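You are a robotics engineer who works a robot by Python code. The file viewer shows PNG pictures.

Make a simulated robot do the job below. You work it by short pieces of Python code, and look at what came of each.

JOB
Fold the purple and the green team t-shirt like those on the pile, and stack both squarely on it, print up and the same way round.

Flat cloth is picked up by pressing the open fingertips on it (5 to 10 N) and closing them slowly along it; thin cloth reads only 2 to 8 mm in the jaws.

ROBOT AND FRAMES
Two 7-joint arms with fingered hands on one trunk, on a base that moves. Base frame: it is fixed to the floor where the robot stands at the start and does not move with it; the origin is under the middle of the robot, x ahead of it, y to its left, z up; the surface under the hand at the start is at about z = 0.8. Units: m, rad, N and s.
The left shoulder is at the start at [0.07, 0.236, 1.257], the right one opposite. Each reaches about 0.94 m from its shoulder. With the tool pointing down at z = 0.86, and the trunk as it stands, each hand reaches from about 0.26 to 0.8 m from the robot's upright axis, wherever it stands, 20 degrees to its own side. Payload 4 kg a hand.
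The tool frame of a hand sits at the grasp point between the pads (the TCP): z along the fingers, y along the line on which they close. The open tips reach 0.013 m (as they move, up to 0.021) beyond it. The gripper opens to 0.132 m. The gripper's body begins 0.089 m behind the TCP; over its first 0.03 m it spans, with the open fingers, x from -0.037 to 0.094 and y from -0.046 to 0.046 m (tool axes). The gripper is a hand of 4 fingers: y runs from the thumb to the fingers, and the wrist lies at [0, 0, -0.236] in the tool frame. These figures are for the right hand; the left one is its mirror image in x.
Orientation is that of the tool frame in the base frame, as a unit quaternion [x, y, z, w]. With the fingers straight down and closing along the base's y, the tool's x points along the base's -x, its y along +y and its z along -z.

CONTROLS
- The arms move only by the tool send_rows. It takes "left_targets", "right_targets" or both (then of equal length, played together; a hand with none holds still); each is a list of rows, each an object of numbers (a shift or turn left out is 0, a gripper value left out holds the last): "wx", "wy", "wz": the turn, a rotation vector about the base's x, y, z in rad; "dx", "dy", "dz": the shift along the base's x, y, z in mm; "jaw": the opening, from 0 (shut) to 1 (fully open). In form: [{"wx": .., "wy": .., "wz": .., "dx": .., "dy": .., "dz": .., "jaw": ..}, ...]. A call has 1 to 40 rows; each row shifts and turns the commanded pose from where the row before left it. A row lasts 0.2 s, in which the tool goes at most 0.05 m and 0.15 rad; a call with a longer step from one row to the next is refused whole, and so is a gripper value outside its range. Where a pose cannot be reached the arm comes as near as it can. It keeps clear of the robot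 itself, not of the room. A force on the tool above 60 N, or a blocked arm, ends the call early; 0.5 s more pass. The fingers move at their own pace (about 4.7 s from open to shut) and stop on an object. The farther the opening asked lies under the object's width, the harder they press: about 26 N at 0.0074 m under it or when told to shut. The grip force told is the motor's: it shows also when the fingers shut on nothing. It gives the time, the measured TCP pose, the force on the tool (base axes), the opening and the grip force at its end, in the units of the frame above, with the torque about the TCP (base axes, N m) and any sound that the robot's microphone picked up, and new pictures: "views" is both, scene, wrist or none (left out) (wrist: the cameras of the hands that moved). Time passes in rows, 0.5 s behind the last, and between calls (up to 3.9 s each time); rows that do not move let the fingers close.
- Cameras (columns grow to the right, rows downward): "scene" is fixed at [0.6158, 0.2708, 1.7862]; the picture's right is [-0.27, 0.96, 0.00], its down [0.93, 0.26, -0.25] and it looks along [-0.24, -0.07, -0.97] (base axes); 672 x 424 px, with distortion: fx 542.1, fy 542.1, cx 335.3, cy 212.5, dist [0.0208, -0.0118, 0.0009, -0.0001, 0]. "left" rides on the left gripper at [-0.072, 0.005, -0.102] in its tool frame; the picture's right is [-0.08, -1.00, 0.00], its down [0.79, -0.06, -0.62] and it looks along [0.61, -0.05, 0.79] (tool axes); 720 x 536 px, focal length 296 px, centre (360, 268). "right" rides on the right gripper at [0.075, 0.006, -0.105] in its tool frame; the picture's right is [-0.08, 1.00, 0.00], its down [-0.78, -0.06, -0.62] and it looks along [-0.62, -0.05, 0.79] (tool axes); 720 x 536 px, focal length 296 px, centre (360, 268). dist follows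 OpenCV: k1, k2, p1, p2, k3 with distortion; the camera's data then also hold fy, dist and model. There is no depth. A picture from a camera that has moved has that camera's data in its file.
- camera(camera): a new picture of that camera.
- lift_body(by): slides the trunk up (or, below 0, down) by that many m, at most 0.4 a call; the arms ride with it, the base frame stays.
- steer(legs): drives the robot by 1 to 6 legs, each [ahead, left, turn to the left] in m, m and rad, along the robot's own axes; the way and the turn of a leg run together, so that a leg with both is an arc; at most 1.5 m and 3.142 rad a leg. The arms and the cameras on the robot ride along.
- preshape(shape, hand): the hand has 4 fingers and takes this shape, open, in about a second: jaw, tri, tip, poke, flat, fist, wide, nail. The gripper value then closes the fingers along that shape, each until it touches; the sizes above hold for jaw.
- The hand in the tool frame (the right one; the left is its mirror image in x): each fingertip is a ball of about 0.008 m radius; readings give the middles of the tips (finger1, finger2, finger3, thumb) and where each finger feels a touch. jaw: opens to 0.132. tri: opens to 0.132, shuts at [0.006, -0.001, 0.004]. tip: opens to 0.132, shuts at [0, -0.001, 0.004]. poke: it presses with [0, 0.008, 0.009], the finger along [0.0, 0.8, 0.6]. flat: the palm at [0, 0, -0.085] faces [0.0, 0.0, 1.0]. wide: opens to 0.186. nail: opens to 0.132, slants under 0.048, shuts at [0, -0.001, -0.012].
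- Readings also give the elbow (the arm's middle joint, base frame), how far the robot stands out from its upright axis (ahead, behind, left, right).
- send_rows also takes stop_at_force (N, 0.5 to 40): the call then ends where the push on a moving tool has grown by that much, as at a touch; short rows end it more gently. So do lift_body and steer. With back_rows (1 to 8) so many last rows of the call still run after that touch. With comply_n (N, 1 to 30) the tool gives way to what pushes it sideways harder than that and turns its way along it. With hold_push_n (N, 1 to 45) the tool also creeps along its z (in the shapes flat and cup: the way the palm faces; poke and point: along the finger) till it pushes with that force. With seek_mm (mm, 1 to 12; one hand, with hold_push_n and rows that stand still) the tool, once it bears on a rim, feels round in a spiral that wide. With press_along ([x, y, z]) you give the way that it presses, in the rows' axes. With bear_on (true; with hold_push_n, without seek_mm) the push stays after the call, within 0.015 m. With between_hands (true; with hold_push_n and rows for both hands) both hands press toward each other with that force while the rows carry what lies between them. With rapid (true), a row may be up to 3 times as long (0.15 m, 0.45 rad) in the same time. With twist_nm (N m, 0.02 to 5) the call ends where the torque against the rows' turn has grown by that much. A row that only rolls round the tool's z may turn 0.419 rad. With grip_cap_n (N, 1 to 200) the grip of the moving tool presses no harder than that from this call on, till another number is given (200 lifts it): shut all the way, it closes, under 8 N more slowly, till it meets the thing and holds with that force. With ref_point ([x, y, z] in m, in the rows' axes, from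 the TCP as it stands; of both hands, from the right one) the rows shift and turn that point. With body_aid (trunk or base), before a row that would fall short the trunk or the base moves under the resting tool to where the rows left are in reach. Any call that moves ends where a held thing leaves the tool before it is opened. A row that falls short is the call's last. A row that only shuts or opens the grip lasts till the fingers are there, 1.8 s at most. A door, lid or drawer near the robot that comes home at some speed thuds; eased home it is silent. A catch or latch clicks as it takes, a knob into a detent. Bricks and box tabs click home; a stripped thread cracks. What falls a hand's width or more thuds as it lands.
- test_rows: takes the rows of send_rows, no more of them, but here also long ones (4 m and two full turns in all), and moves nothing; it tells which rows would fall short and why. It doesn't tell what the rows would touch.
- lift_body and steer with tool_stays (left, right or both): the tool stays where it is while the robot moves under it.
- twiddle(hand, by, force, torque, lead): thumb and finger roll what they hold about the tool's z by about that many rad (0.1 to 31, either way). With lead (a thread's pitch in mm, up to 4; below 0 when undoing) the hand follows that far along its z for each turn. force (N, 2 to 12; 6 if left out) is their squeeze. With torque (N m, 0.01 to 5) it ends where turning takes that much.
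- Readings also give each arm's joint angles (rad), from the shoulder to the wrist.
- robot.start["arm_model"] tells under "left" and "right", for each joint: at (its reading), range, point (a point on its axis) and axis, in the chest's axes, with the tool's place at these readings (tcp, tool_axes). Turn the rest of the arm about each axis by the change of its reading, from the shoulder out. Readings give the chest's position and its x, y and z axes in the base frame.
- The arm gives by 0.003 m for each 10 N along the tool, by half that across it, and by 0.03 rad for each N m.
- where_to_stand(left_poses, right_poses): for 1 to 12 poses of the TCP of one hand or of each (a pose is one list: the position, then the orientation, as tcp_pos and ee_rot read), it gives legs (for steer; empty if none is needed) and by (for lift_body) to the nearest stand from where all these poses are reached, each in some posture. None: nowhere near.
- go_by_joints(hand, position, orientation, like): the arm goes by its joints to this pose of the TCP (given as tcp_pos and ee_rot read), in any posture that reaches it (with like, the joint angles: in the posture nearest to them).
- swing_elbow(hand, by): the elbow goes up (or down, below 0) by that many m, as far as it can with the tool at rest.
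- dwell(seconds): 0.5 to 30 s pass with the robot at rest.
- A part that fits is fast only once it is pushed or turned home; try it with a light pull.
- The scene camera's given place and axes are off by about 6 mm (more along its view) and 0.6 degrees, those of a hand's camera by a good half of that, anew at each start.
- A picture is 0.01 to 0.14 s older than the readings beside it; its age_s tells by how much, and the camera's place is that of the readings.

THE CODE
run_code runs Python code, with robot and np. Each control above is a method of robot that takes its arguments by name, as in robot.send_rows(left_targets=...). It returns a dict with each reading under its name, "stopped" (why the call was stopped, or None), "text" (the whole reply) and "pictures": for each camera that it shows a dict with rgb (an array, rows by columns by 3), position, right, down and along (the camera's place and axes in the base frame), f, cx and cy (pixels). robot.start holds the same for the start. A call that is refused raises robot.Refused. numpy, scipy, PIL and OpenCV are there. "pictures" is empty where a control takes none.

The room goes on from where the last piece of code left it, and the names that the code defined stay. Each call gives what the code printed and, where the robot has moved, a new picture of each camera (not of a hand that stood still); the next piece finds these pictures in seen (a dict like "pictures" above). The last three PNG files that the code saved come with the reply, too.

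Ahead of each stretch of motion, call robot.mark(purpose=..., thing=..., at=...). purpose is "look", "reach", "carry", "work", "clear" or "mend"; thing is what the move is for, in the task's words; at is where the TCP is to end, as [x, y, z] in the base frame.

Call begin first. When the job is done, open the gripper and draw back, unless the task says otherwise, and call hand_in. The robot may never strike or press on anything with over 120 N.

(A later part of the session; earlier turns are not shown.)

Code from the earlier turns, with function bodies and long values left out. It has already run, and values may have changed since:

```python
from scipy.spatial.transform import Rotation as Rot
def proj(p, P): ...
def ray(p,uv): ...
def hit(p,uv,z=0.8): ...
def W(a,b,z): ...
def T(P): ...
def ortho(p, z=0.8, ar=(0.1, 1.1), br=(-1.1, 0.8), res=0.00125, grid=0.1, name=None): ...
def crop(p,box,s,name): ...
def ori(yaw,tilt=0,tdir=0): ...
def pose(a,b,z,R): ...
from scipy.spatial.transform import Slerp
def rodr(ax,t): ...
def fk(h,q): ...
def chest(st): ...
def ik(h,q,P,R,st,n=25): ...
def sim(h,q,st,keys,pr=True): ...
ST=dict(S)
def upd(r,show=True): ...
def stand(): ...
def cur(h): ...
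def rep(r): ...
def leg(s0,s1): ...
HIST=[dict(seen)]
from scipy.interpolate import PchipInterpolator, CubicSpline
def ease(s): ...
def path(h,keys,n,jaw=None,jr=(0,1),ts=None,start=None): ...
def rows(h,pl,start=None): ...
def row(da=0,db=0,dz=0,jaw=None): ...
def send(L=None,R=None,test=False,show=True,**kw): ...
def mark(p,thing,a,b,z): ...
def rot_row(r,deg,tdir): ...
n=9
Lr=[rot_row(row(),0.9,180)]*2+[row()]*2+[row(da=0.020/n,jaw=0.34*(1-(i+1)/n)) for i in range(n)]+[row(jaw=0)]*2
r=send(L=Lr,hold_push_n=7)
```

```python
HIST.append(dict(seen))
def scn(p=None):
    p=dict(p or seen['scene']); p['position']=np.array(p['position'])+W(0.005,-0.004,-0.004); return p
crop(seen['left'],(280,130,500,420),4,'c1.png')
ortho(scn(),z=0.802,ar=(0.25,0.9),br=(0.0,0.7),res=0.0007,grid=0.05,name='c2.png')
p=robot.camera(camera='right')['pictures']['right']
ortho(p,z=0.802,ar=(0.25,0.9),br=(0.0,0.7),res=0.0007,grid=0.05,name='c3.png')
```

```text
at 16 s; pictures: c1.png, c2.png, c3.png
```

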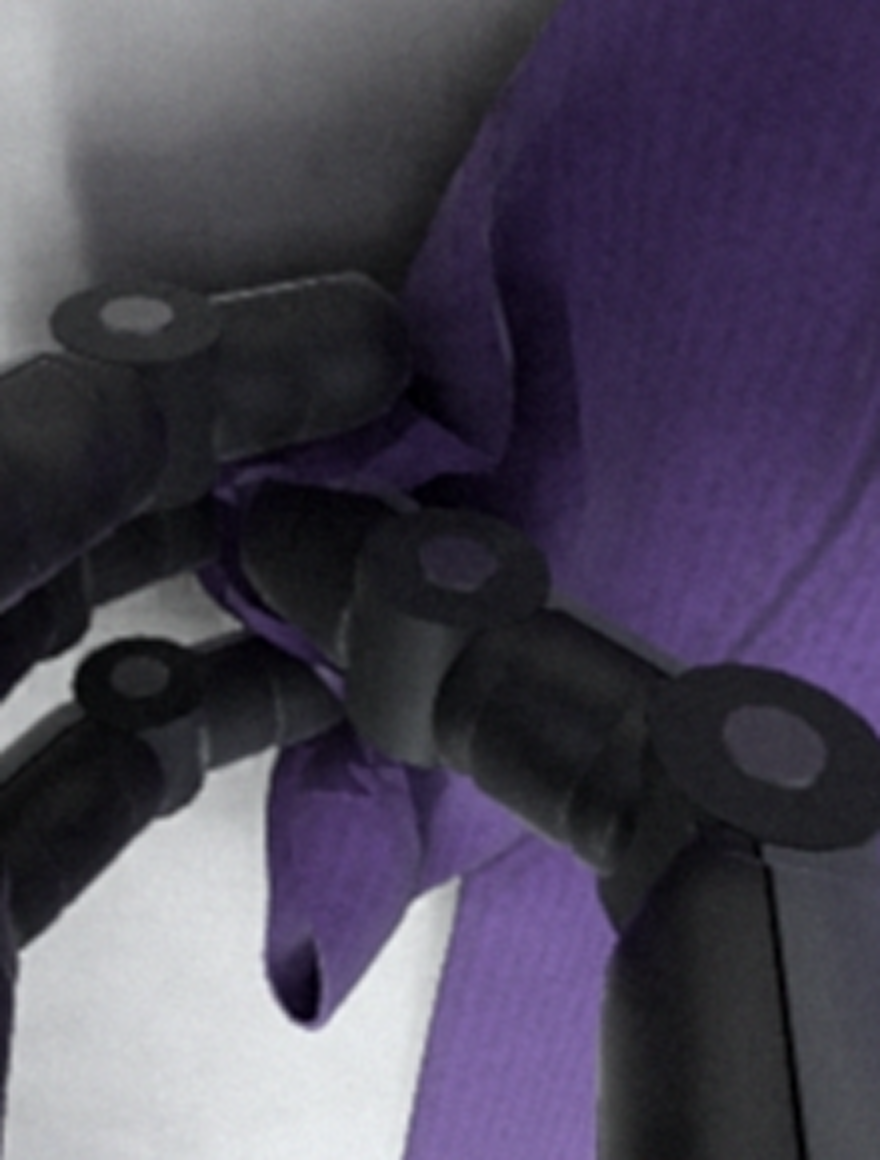

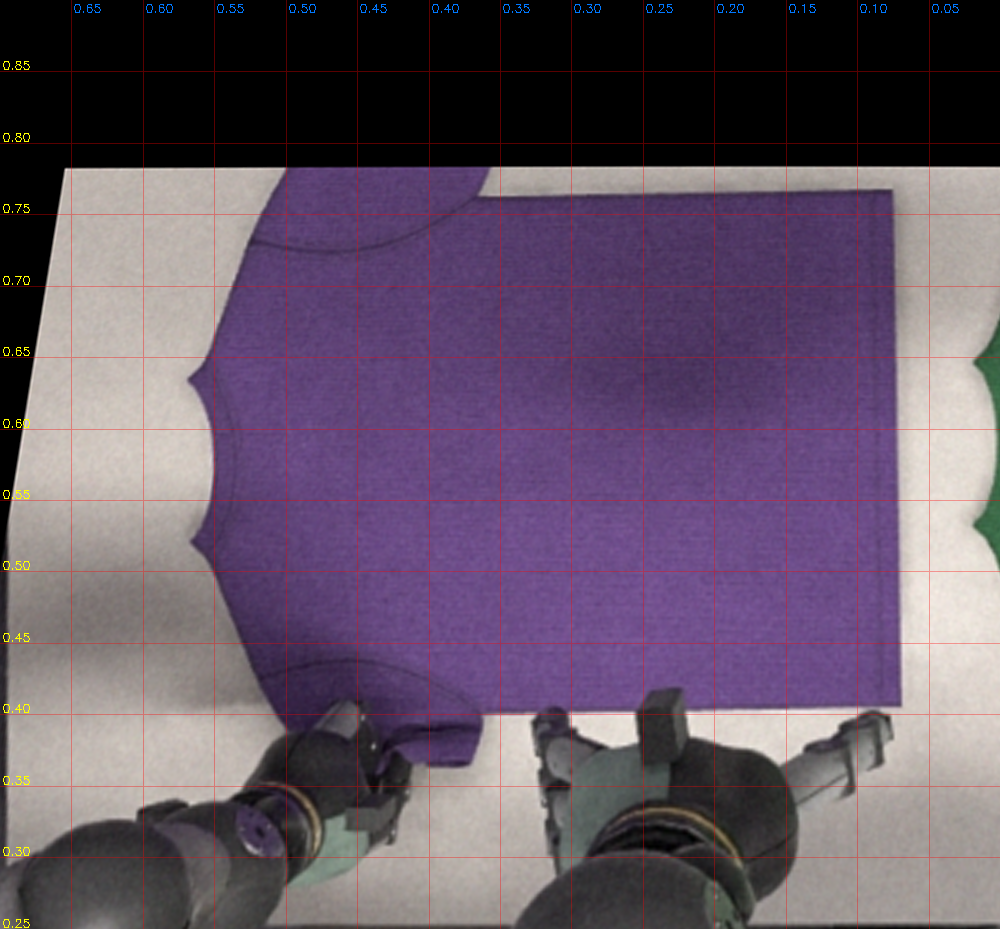

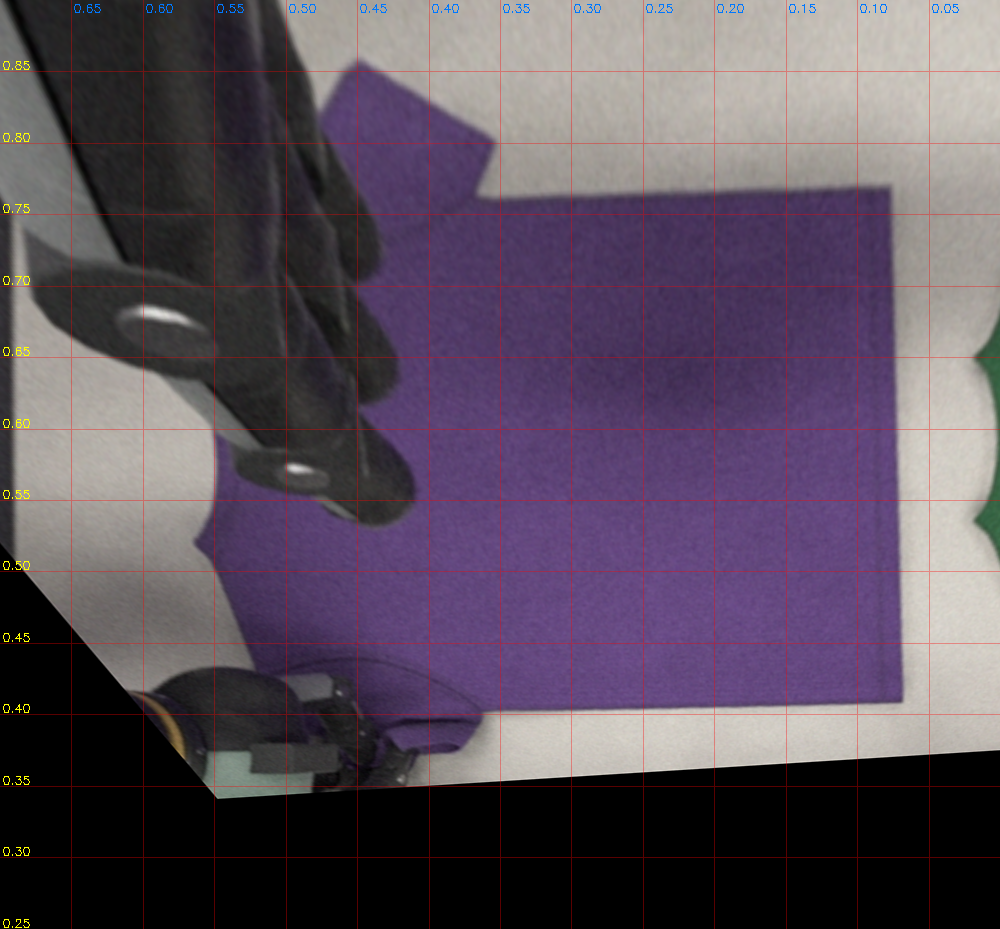

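```python
mark('reach','purple t-shirt, near hem corner',0.431,0.105,0.815)
pl=path('right',[(0.435,0.11,0.90,ori(172,1,180)),(0.431,0.105,0.826,ori(180,2,180))],20,jaw=0.18)
send(R=pl,test=True)
r=send(R=pl)
print(ST['right_fingertips'])
r=send(R=[row(dz=-0.003)]*7,stop_at_force=3)
```

```text
TEST every row is in reach
right fingertips at the last pose, as now bent (base frame): [[0.32, 0.175, 0.824], [0.314, 0.197, 0.824], [0.308, 0.219, 0.824], [0.457, 0.238, 0.82]]
t 21.2 stopped: None stand [7.20e-02 6.90e-02 7.92e+00 3.00e-03]
  left [0.3728 0.4381 0.816 ] yaw 180 z [-0.04 -0.   -1.  ] F [ 0.6  0.6 11.4] w 0.0004 g 26.4 q [ 1.62  1.17 -2.12  2.2  -1.16 -0.25 -0.73] elb [0.23 0.64 1.25]
  right [0.4302 0.1045 0.8267] yaw -180 z [-0.03 -0.   -1.  ] F [-0.1 -0.2  0.2] w 0.0244 g 0.1 q [ 1.86  0.01 -2.29  2.03 -0.79  0.    0.46] elb [ 0.5  -0.09  1.34]
[[0.0235, 0.0194, 0.005], [0.0001, 0.02, 0.0051], [-0.023, 0.0199, 0.0055], [0.0003, -0.021, 0.0025]]
t 22.8 stopped: stopped in row 6 (right hand): the force on the tool changed by as much as was asked; the commanded pose now lies on the row's line, as far along as the tool got stand [7.20e-02 6.90e-02 7.92e+00 3.00e-03]
  left [0.3736 0.4379 0.8176] yaw 180 z [-0.04 -0.01 -1.  ] F [0.2 0.5 4.6] w 0.0 g 26.1 q [ 1.62  1.17 -2.12  2.21 -1.17 -0.24 -0.73] elb [0.23 0.64 1.25]
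  right [0.4303 0.1048 0.8166] yaw -180 z [-0.03 -0.   -1.  ] F [ 0.3 -0.2  1.8] w 0.0234 g 0.1 q [ 1.78  0.05 -2.24  2.01 -0.87 -0.04  0.42] elb [ 0.51 -0.1   1.31]
at 23 s; pictures: scene, right, left
```

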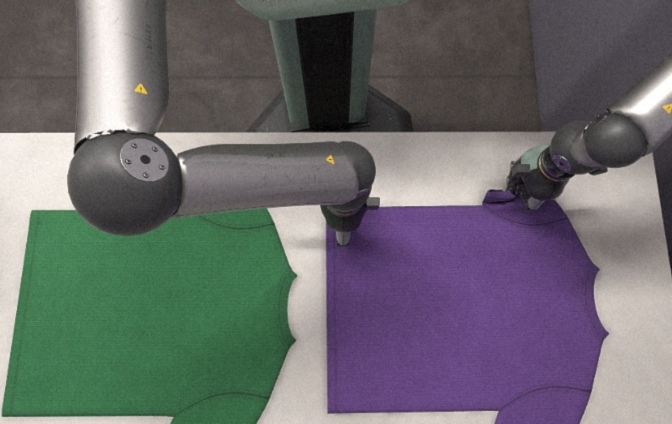

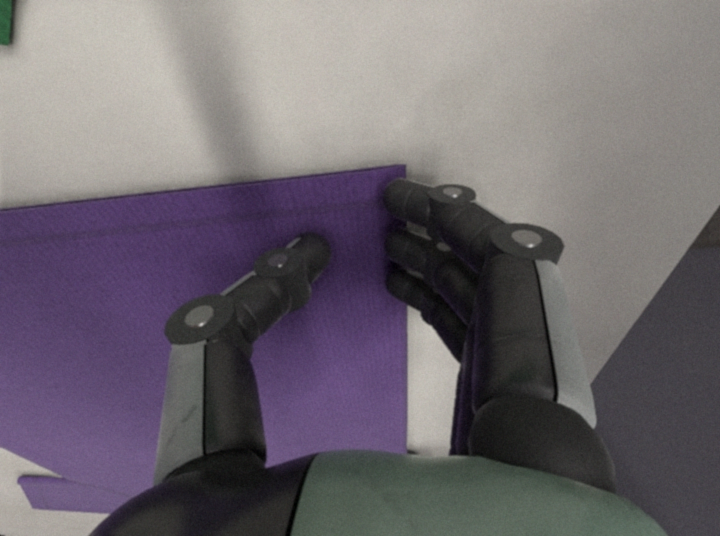

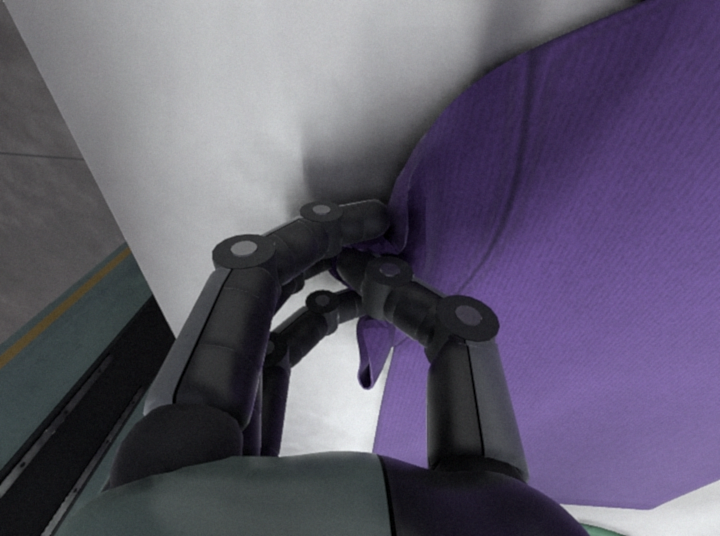

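```python
print(ST['left_fingertips'])
mark('work','purple t-shirt, near hem corner',0.446,0.105,0.815)
n=6
Rr=[rot_row(row(),0.8,180)]*2+[row()]*2+[row(da=0.015/n,jaw=0.18*(1-(i+1)/n)) for i in range(n)]+[row(jaw=0)]*2
r=send(R=Rr,hold_push_n=7,grip_cap_n=12,views='wrist')
print(ST['left_fingertips'],ST['right_fingertips'])
print([l for l in r['text'].split('\n') if 'touch' in l])
crop(r['pictures']['right'],(240,120,500,400),4,'c1.png')
```

```text
[[-0.0236, -0.0056, 0.0002], [0.0, 0.0152, 0.0063], [0.023, -0.0053, -0.0003], [-0.0003, -0.0003, -0.0009]]
t 25.7 stopped: None stand [7.20e-02 6.90e-02 7.92e+00 3.00e-03]
  left [0.3737 0.438  0.8178] yaw 180 z [-0.04 -0.01 -1.  ] F [ 0.5 -0.   5.8] w 0.0 g 25.8 q [ 1.62  1.17 -2.12  2.2  -1.17 -0.24 -0.73] elb [0.23 0.64 1.25]
  right [0.4441 0.1047 0.8133] yaw -180 z [-0.06 -0.   -1.  ] F [-1.8 -0.   9. ] w 0.0062 g 11.9 q [ 1.77  0.07 -2.25  1.95 -0.86  0.02  0.36] elb [ 0.51 -0.11  1.31]
[[-0.023, -0.0065, -0.0009], [-0.0004, 0.0153, 0.0065], [0.023, -0.0053, -0.0003], [-0.0003, -0.0003, -0.0009]] [[0.0232, 0.0062, 0.0028], [-0.0004, 0.0108, 0.0042], [-0.0232, 0.0063, 0.0027], [0.0001, -0.0055, 0.0005]]
[]
at 26 s; pictures: scene, right, c1.png
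```

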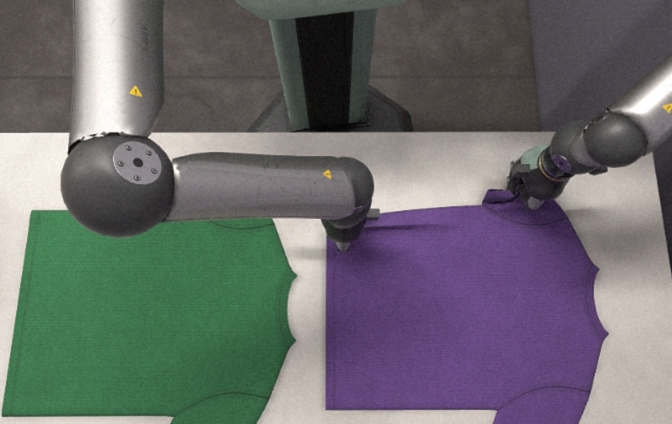

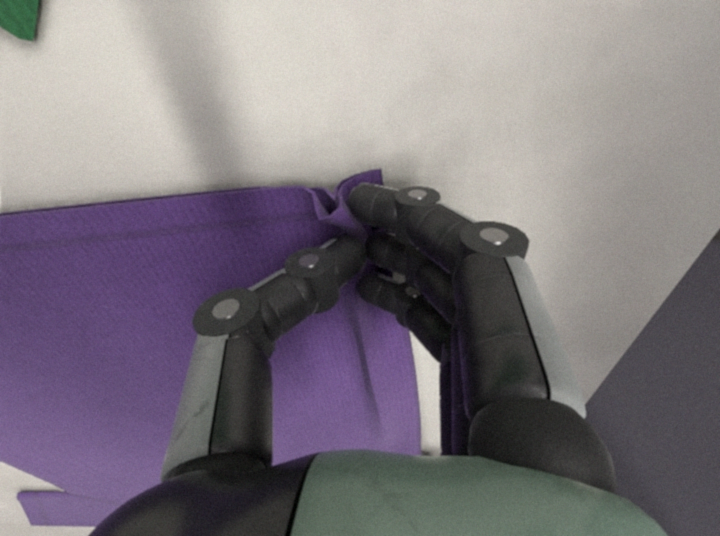

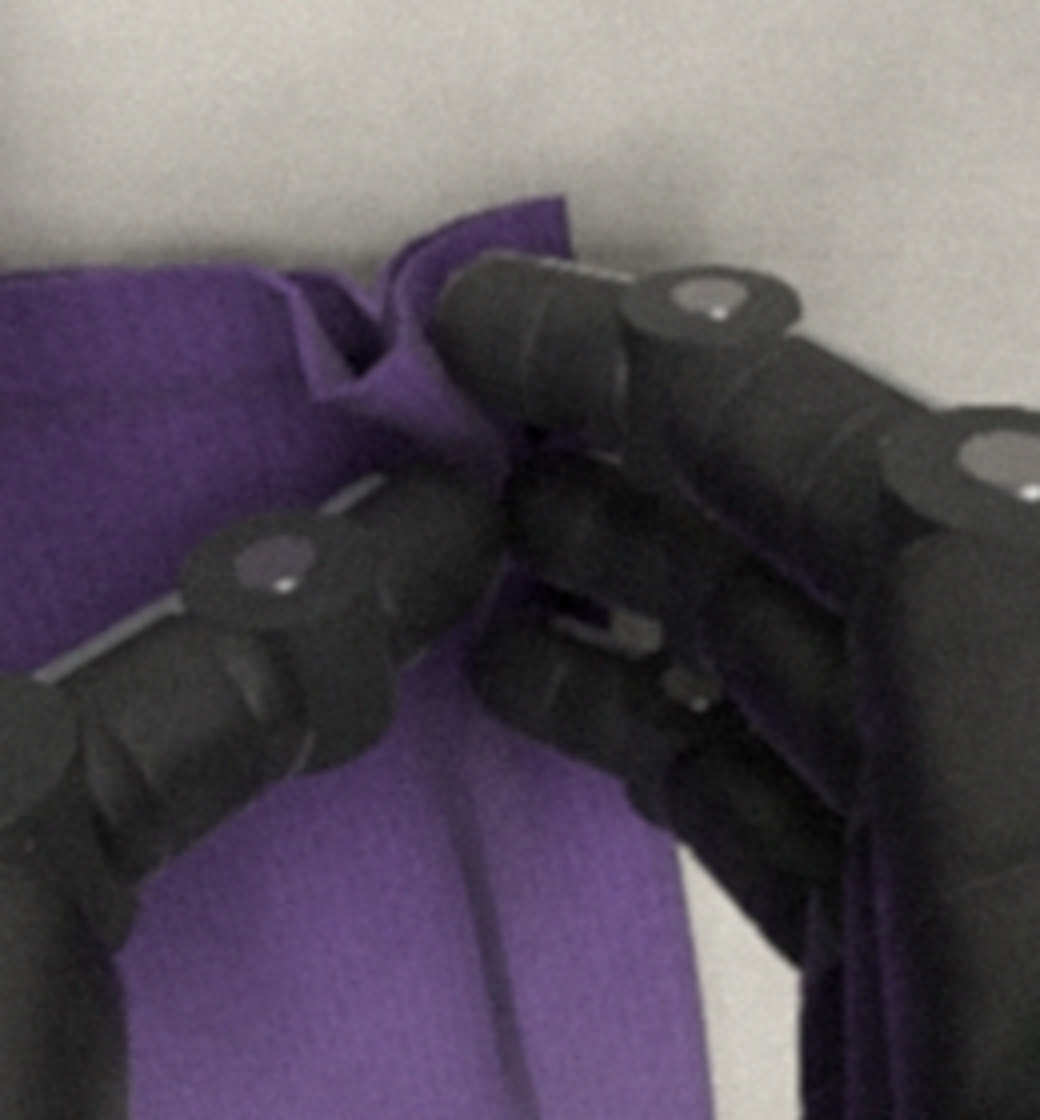

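```python
mark('work','purple t-shirt, near side fold',0.586,0.44,0.83)
pL=path('left',[(0.382,0.438,0.848,ori(180,2,180)),(0.404,0.438,0.880,ori(180,3,180)),(0.438,0.439,0.904,ori(180,6,180)),(0.478,0.440,0.912,ori(180,9,180))],10)
pR=path('right',[(0.447,0.105,0.828,ori(180,4,180)),(0.455,0.105,0.839,ori(180,7,180)),(0.468,0.105,0.847,ori(180,12,180)),(0.484,0.106,0.850,ori(180,18,180))],10)
send(L=pL,R=pR,test=True)
r=send(L=pL,R=pR)
```

```text
TEST every row is in reach
left fingertips at the last pose, as now bent (base frame): [[0.339, 0.578, 0.91], [0.324, 0.55, 0.905], [0.351, 0.533, 0.909], [0.34, 0.554, 0.911]]
right fingertips at the last pose, as now bent (base frame): [[0.437, 0.209, 0.846], [0.426, 0.23, 0.847], [0.425, 0.254, 0.846], [0.442, 0.235, 0.846]]
t 27.1 stopped: stopped in row 6 (right hand): the held thing left the tool; the commanded pose is now the measured one stand [7.20e-02 6.90e-02 7.92e+00 3.00e-03]
  left [0.4128 0.4379 0.8861] yaw 180 z [-0.07  0.01 -1.  ] F [ 0.1 -0.2 -0.1] w 0.0 g 26.2 q [ 1.76  1.11 -2.01  2.17 -1.35 -0.03 -0.67] elb [0.25 0.63 1.28]
  right [0.4639 0.1041 0.8415] yaw -180 z [-0.17 -0.   -0.99] F [0.  0.1 0.6] w 0.0 g 1.9 q [ 1.81  0.13 -2.22  1.88 -0.87  0.21  0.26] elb [ 0.51 -0.13  1.32]
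at 27 s; pictures: scene, right, left
```

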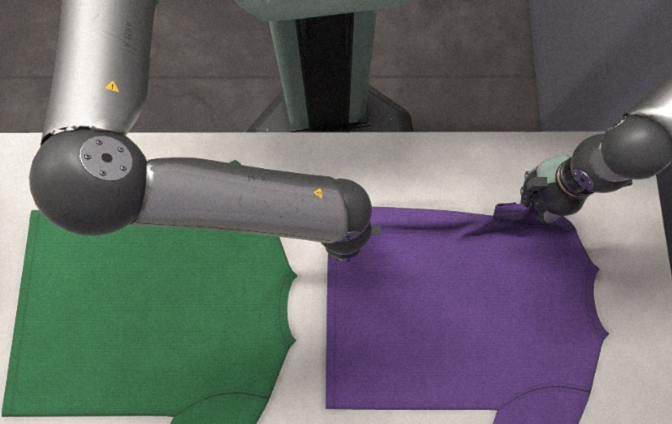

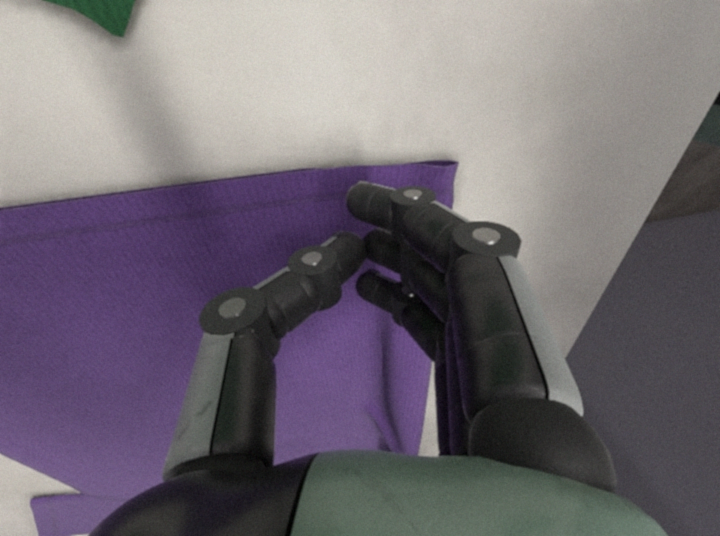

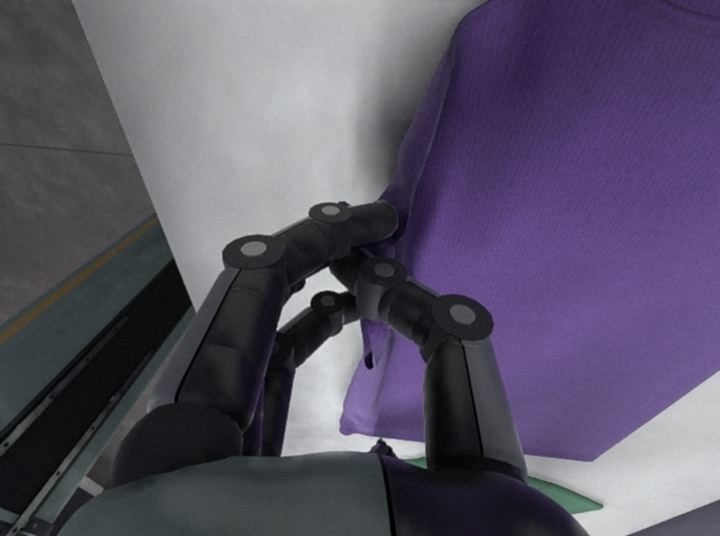

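```python
HIST.append(dict(seen))
crop(seen['left'],(280,300,480,480),5,'c1.png')
ortho(scn(),z=0.802,ar=(0.25,0.8),br=(0.0,0.7),res=0.0007,grid=0.05,name='c2.png')
ortho(seen['right'],z=0.802,ar=(0.35,0.6),br=(0.0,0.35),res=0.0004,grid=0.025,name='c3.png')
print(ST['left_fingertips'],ST['right_fingertips'])
```

```text
[[-0.0223, -0.0079, -0.0014], [0.0001, 0.0159, 0.0086], [0.0228, -0.0076, -0.0015], [0.0007, 0.0033, -0.0028]] [[0.0231, 0.0055, 0.0048], [0.0003, 0.0086, 0.0057], [-0.023, 0.0053, 0.0042], [-0.0003, -0.0059, 0.0019]]
at 27 s; pictures: c1.png, c2.png, c3.png
```

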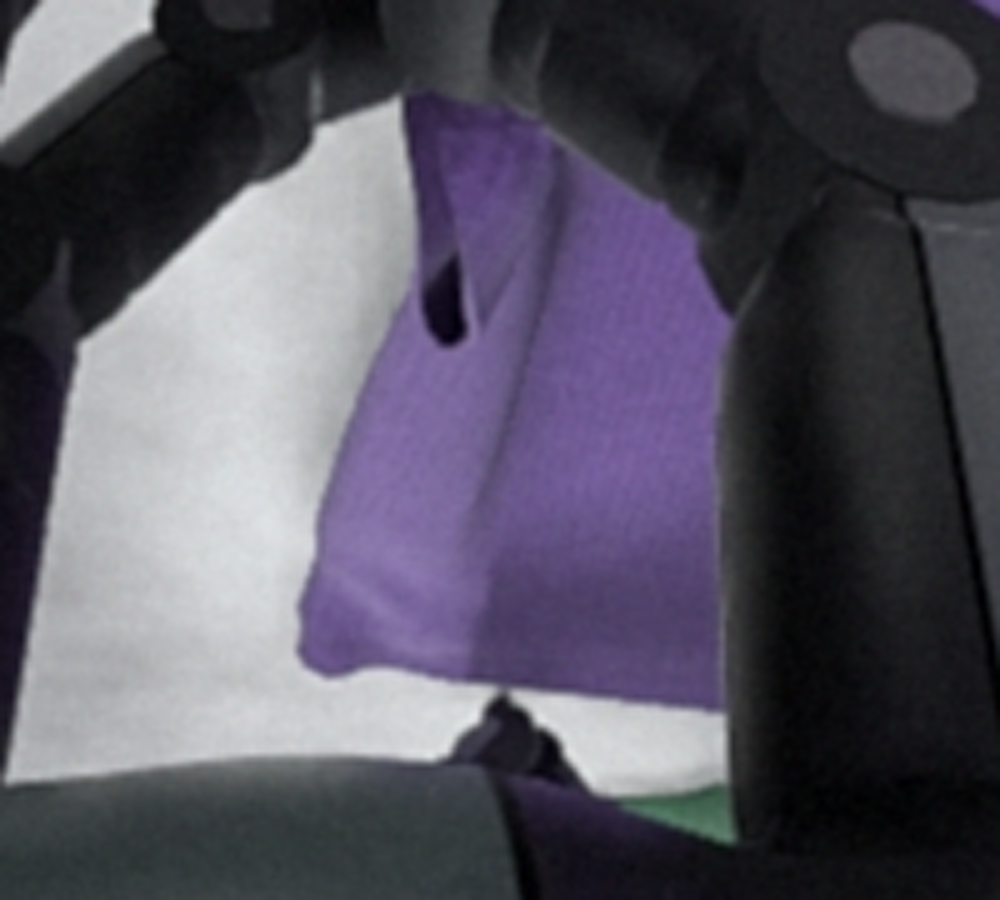

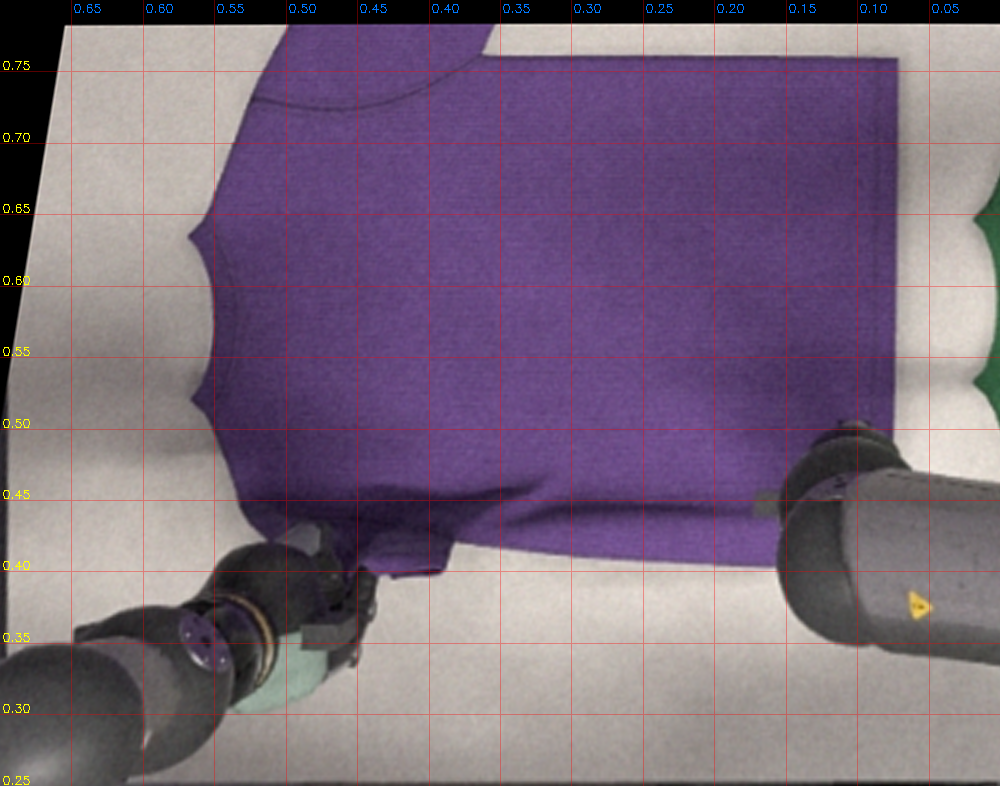

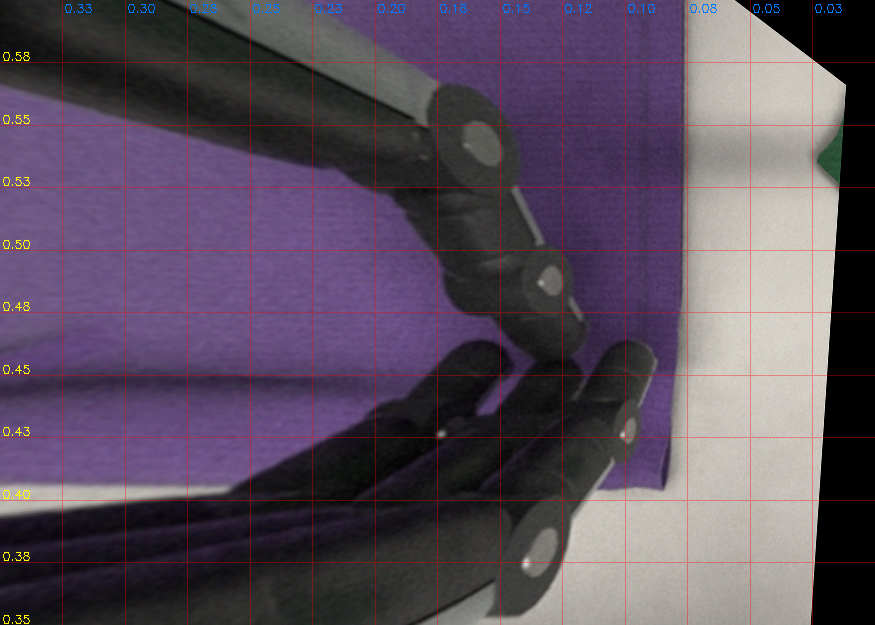

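```python
mark('mend','purple t-shirt, near hem corner',0.452,0.108,0.815)
r=send(R=path('right',[(0.44,0.107,0.836,ori(180,5,180)),(0.4295,0.108,0.822,ori(180,3,180))],7,jaw=0.275),show=False)
r=send(R=[row(dz=-0.003)]*5,stop_at_force=3,views='wrist')
crop(r['pictures']['right'],(240,120,500,400),3,'c0.png')
n=8
Rr=[row()]*3+[row(da=0.023/n,jaw=0.275*(1-(i+1)/n)) for i in range(n)]+[row(jaw=0)]*2
r=send(R=Rr,hold_push_n=7,grip_cap_n=20,views='wrist')
print(ST['left_fingertips'],ST['right_fingertips'])
crop(r['pictures']['right'],(240,120,500,400),4,'c1.png')
```

```text
t 30.3 stopped: stopped in row 4 (right hand): the force on the tool changed by as much as was asked; the commanded pose now lies on the row's line, as far along as the tool got stand [7.20e-02 6.90e-02 7.92e+00 3.00e-03]
  left [0.4125 0.4381 0.8859] yaw 180 z [-0.07  0.01 -1.  ] F [-0.3 -0.  -0.1] w 0.0 g 26.2 q [ 1.76  1.11 -2.01  2.17 -1.35 -0.04 -0.67] elb [0.25 0.63 1.28]
  right [0.4293 0.1084 0.8168] yaw 180 z [-0.05  0.   -1.  ] F [-0.1 -0.1  0.9] w 0.0356 g 0.1 q [ 1.76  0.06 -2.22  1.99 -0.89 -0.02  0.4 ] elb [ 0.51 -0.1   1.31]
t 33.4 stopped: None stand [7.20e-02 6.90e-02 7.92e+00 3.00e-03]
  left [0.4122 0.438  0.8859] yaw 180 z [-0.07  0.01 -1.  ] F [-0.3  0.1 -0.2] w 0.0 g 26.6 q [ 1.76  1.1  -2.01  2.17 -1.35 -0.03 -0.67] elb [0.25 0.63 1.28]
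  right [0.4514 0.1092 0.8136] yaw -180 z [-0.06  0.   -1.  ] F [-1.7 -0.2  9.2] w 0.0074 g 20.3 q [ 1.76  0.08 -2.23  1.92 -0.88  0.02  0.33] elb [ 0.51 -0.11  1.3 ]
[[-0.0238, -0.0089, -0.0013], [0.0001, 0.0159, 0.0086], [0.0231, -0.008, -0.0015], [-0.0005, 0.0029, -0.0006]] [[0.0231, 0.0028, 0.0006], [-0.0008, 0.014, 0.0049], [-0.0228, 0.0041, 0.0019], [0.0002, -0.0038, -0.0014]]
at 33 s; pictures: scene, right, c0.png, c1.png
```

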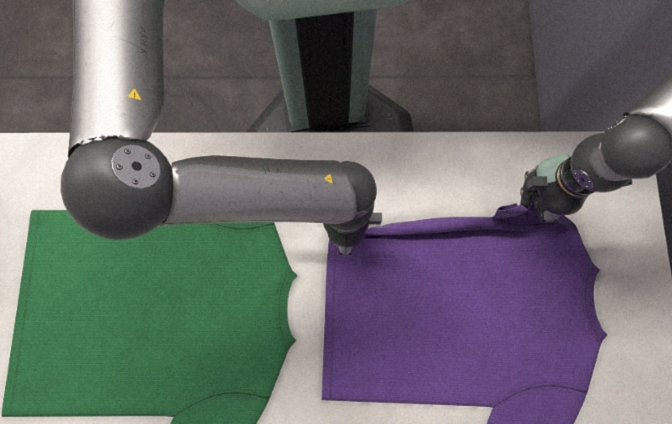

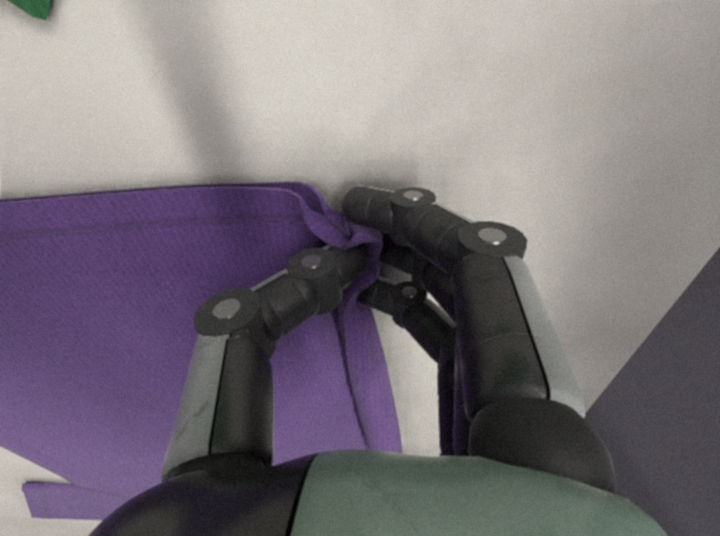

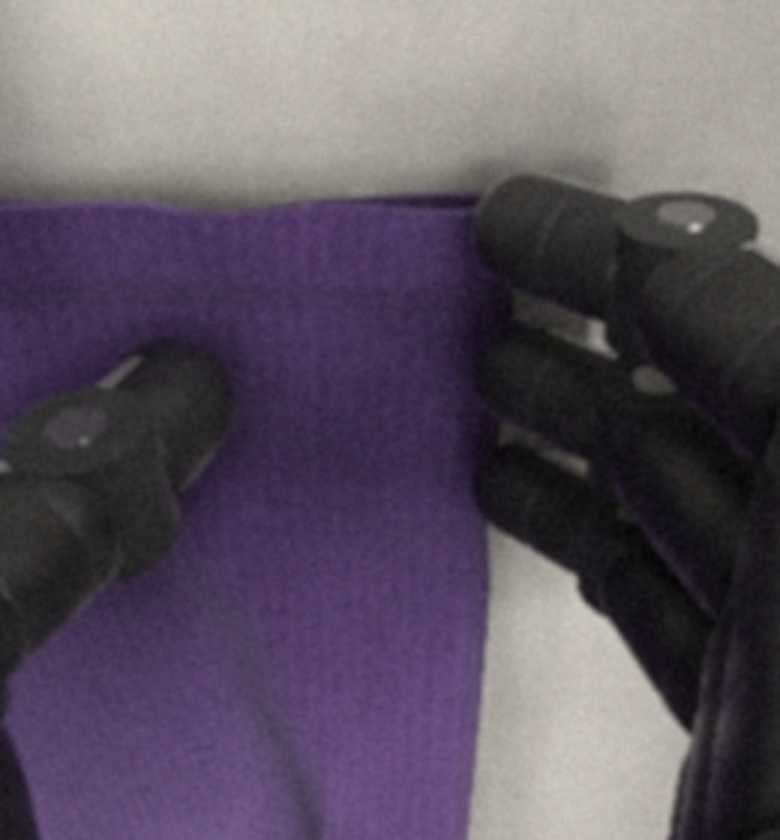

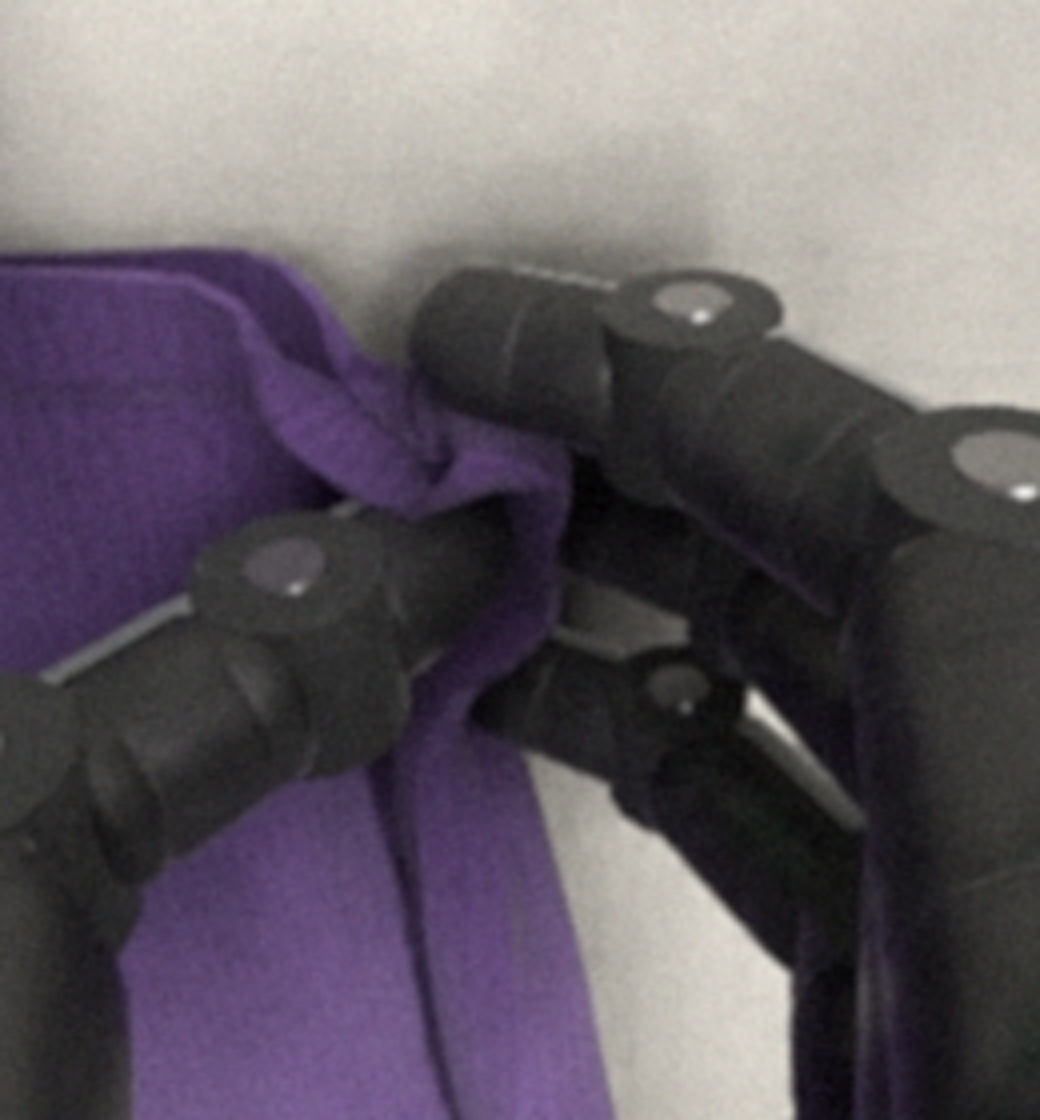

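```python
HIST.append(dict(seen))
mark('work','purple t-shirt, near side fold',0.586,0.44,0.83)
pL=path('left',[(0.440,0.438,0.905,ori(180,6,180)),(0.476,0.438,0.914,ori(180,9,180)),(0.512,0.438,0.909,ori(180,11,180))],8)
pR=path('right',[(0.458,0.108,0.828,ori(180,8,180)),(0.472,0.107,0.838,ori(180,18,180)),(0.488,0.106,0.840,ori(180,28,180))],8)
r=send(L=pL,R=pR)
```

```text
t 35.6 stopped: None stand [7.20e-02 6.90e-02 7.92e+00 3.00e-03]
  left [0.512  0.4378 0.909 ] yaw -180 z [-0.19 -0.   -0.98] F [-0.2 -0.4  0. ] w 0.0 g 25.9 q [ 1.89  0.76 -2.18  1.73 -1.29  0.3  -0.81] elb [0.34 0.57 1.33]
  right [0.4878 0.1055 0.8373] yaw -180 z [-0.46 -0.   -0.89] F [-0.6  0.9  1.2] w 0.0 g 20.5 q [ 1.72  0.09 -2.26  1.52 -0.91  0.66 -0.  ] elb [ 0.52 -0.11  1.29]
at 36 s; pictures: scene, right, left
```

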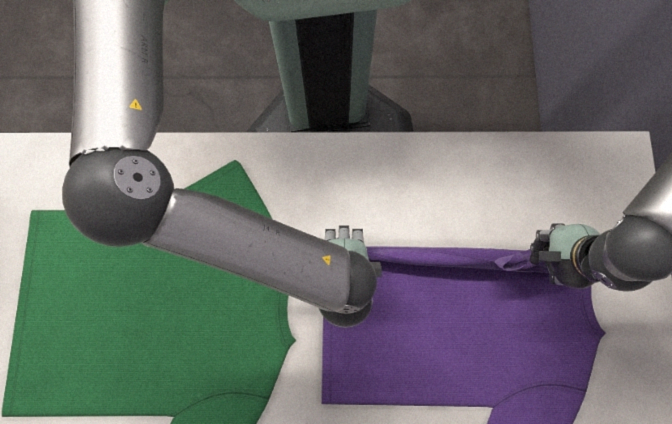

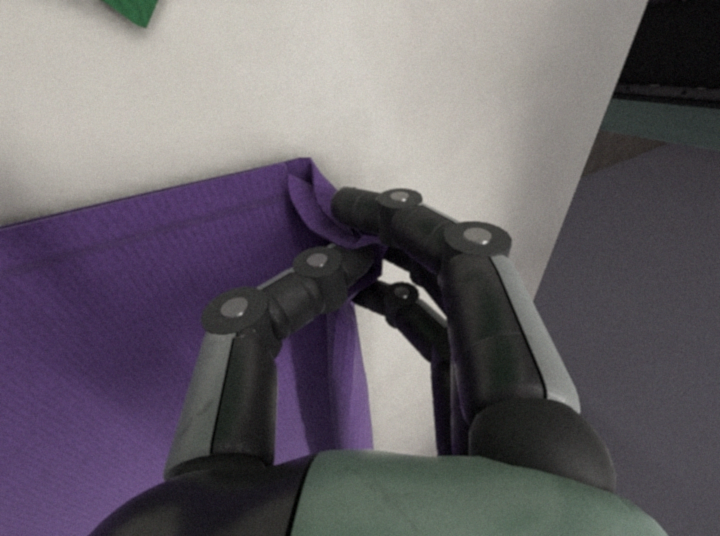

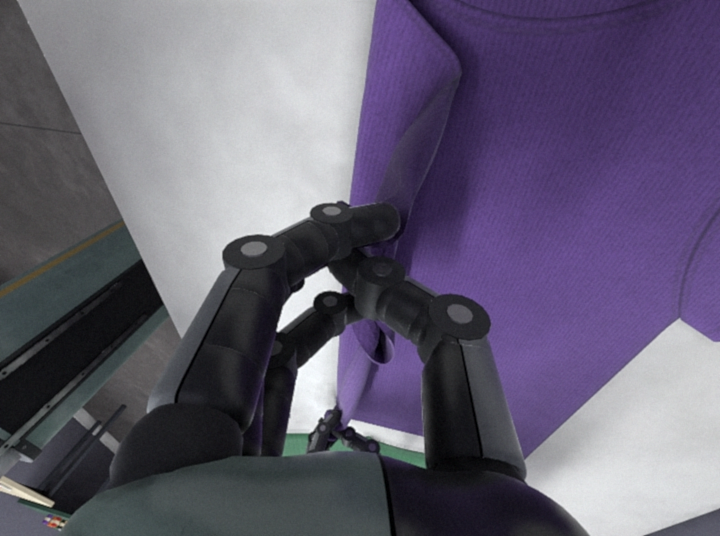

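```python
HIST.append(dict(seen))
crop(seen['left'],(280,300,480,480),5,'c1.png')
ortho(scn(),z=0.802,ar=(0.35,0.8),br=(0.0,0.65),res=0.0005,grid=0.05,name='c2.png')
crop(seen['right'],(220,130,460,460),3,'c3.png')
print(ST['left_fingertips'],ST['right_fingertips'])
print(T(hit(seen['right'],(310,157),0.802)))
```

```text
[[-0.0238, -0.0089, -0.0013], [0.0001, 0.0159, 0.0086], [0.0231, -0.008, -0.0015], [-0.0005, 0.0029, -0.0006]] [[0.0228, -0.0011, 0.0006], [-0.0004, 0.015, 0.0059], [-0.0233, 0.0001, 0.0026], [0.0006, -0.0022, 0.0001]]
[0.49128449 0.07166069 0.802     ]
at 36 s; pictures: c1.png, c2.png, c3.png
```

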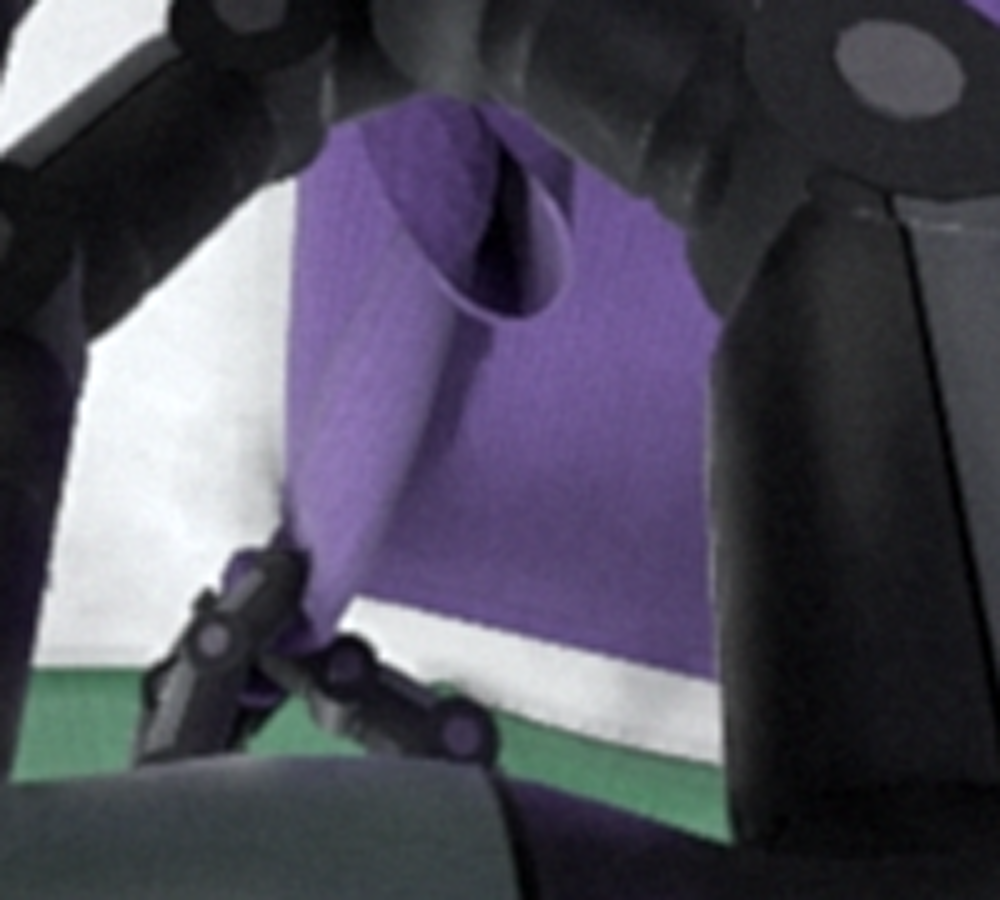

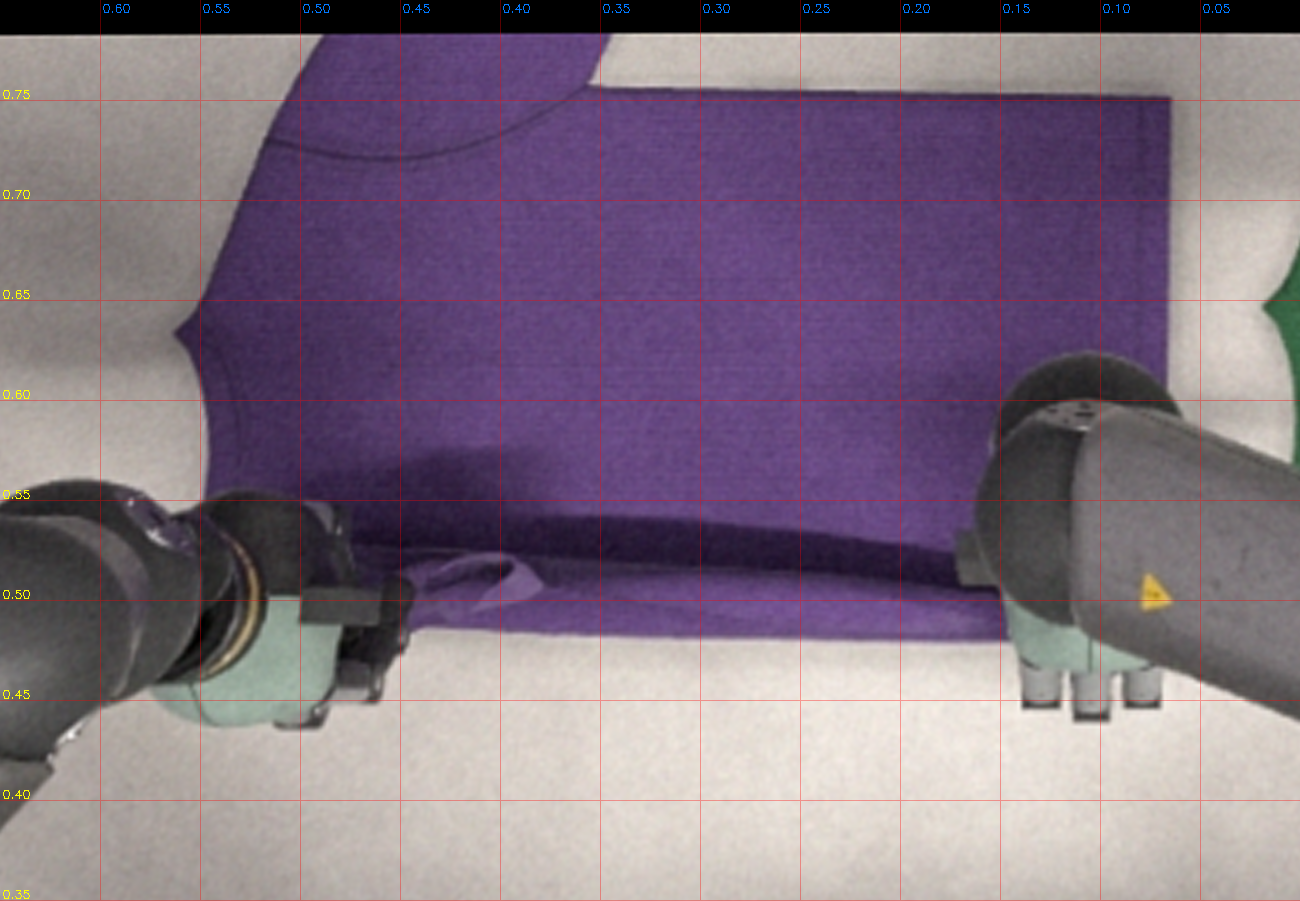

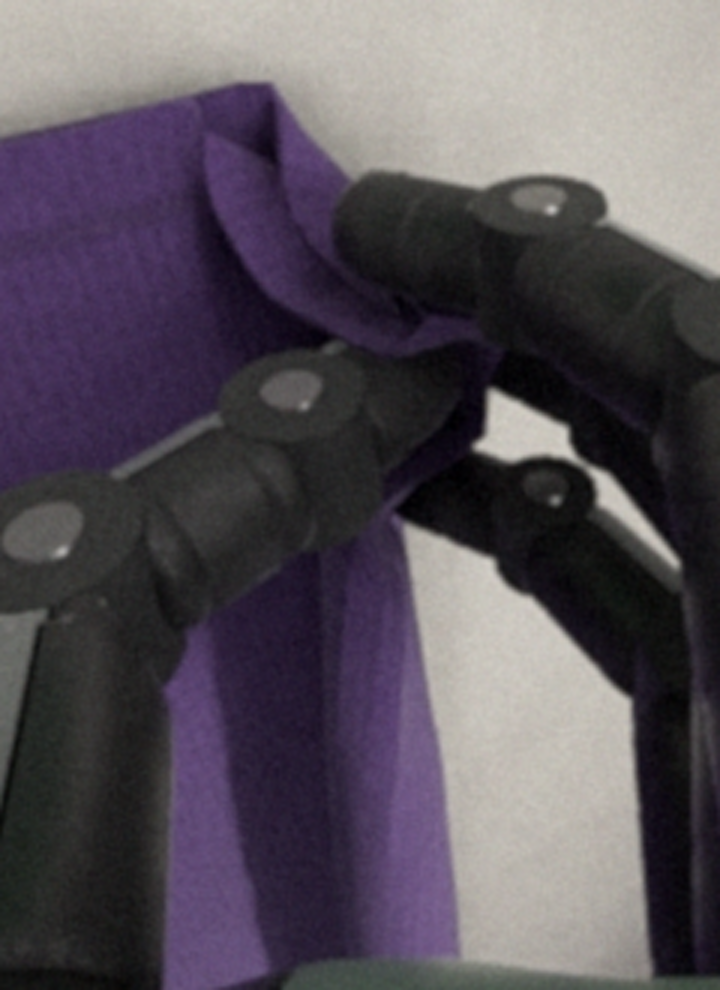

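```python
pL=path('left',[(0.552,0.436,0.878,ori(180,14,180)),(0.574,0.435,0.845,ori(180,20,180)),(0.579,0.435,0.830,ori(180,22,180))],8)
pR=path('right',[(0.498,0.105,0.831,ori(180,38,180))],8)
send(L=pL,R=pR,test=True)
r=send(L=pL,R=pR,views='wrist')
crop(r['pictures']['right'],(160,100,520,460),2,'c0.png')
r=send(R=path('right',[(0.484,0.105,0.839,ori(180,36,180))],7,jaw=0.3))
```

```text
TEST every row is in reach
left fingertips at the last pose, as now bent (base frame): [[0.441, 0.601, 0.828], [0.422, 0.571, 0.829], [0.453, 0.556, 0.828], [0.437, 0.576, 0.832]]
right fingertips at the last pose, as now bent (base frame): [[0.458, 0.214, 0.829], [0.436, 0.232, 0.834], [0.444, 0.258, 0.829], [0.453, 0.237, 0.829]]
t 41.6 stopped: None stand [7.20e-02 6.90e-02 7.92e+00 3.00e-03]
  left [0.5797 0.4348 0.8298] yaw -180 z [-0.37 -0.   -0.93] F [-0.4 -0.1  0.6] w 0.0 g 25.4 q [ 1.62  0.34 -2.32  0.99 -1.32  0.61 -1.12] elb [0.43 0.45 1.26]
  right [0.4987 0.1047 0.8307] yaw 180 z [-0.61  0.   -0.79] F [-0.   1.5  2.2] w 0.0 g 20.4 q [ 1.63  0.01 -2.31  1.25 -0.99  0.93 -0.19] elb [ 0.51 -0.09  1.26]
t 43.3 stopped: None stand [7.20e-02 6.90e-02 7.92e+00 3.00e-03]
  left [0.58   0.4348 0.8301] yaw -180 z [-0.38 -0.   -0.93] F [-0.3 -0.   0.7] w 0.0 g 25.9 q [ 1.62  0.33 -2.33  0.97 -1.32  0.63 -1.13] elb [0.43 0.45 1.25]
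  right [0.4844 0.1047 0.8387] yaw 180 z [-0.59 -0.   -0.81] F [-0.   1.   1.7] w 0.0402 g 0.1 q [ 1.66  0.06 -2.26  1.36 -1.    0.84 -0.13] elb [ 0.52 -0.1   1.27]
at 43 s; pictures: scene, right, left, c0.png
```

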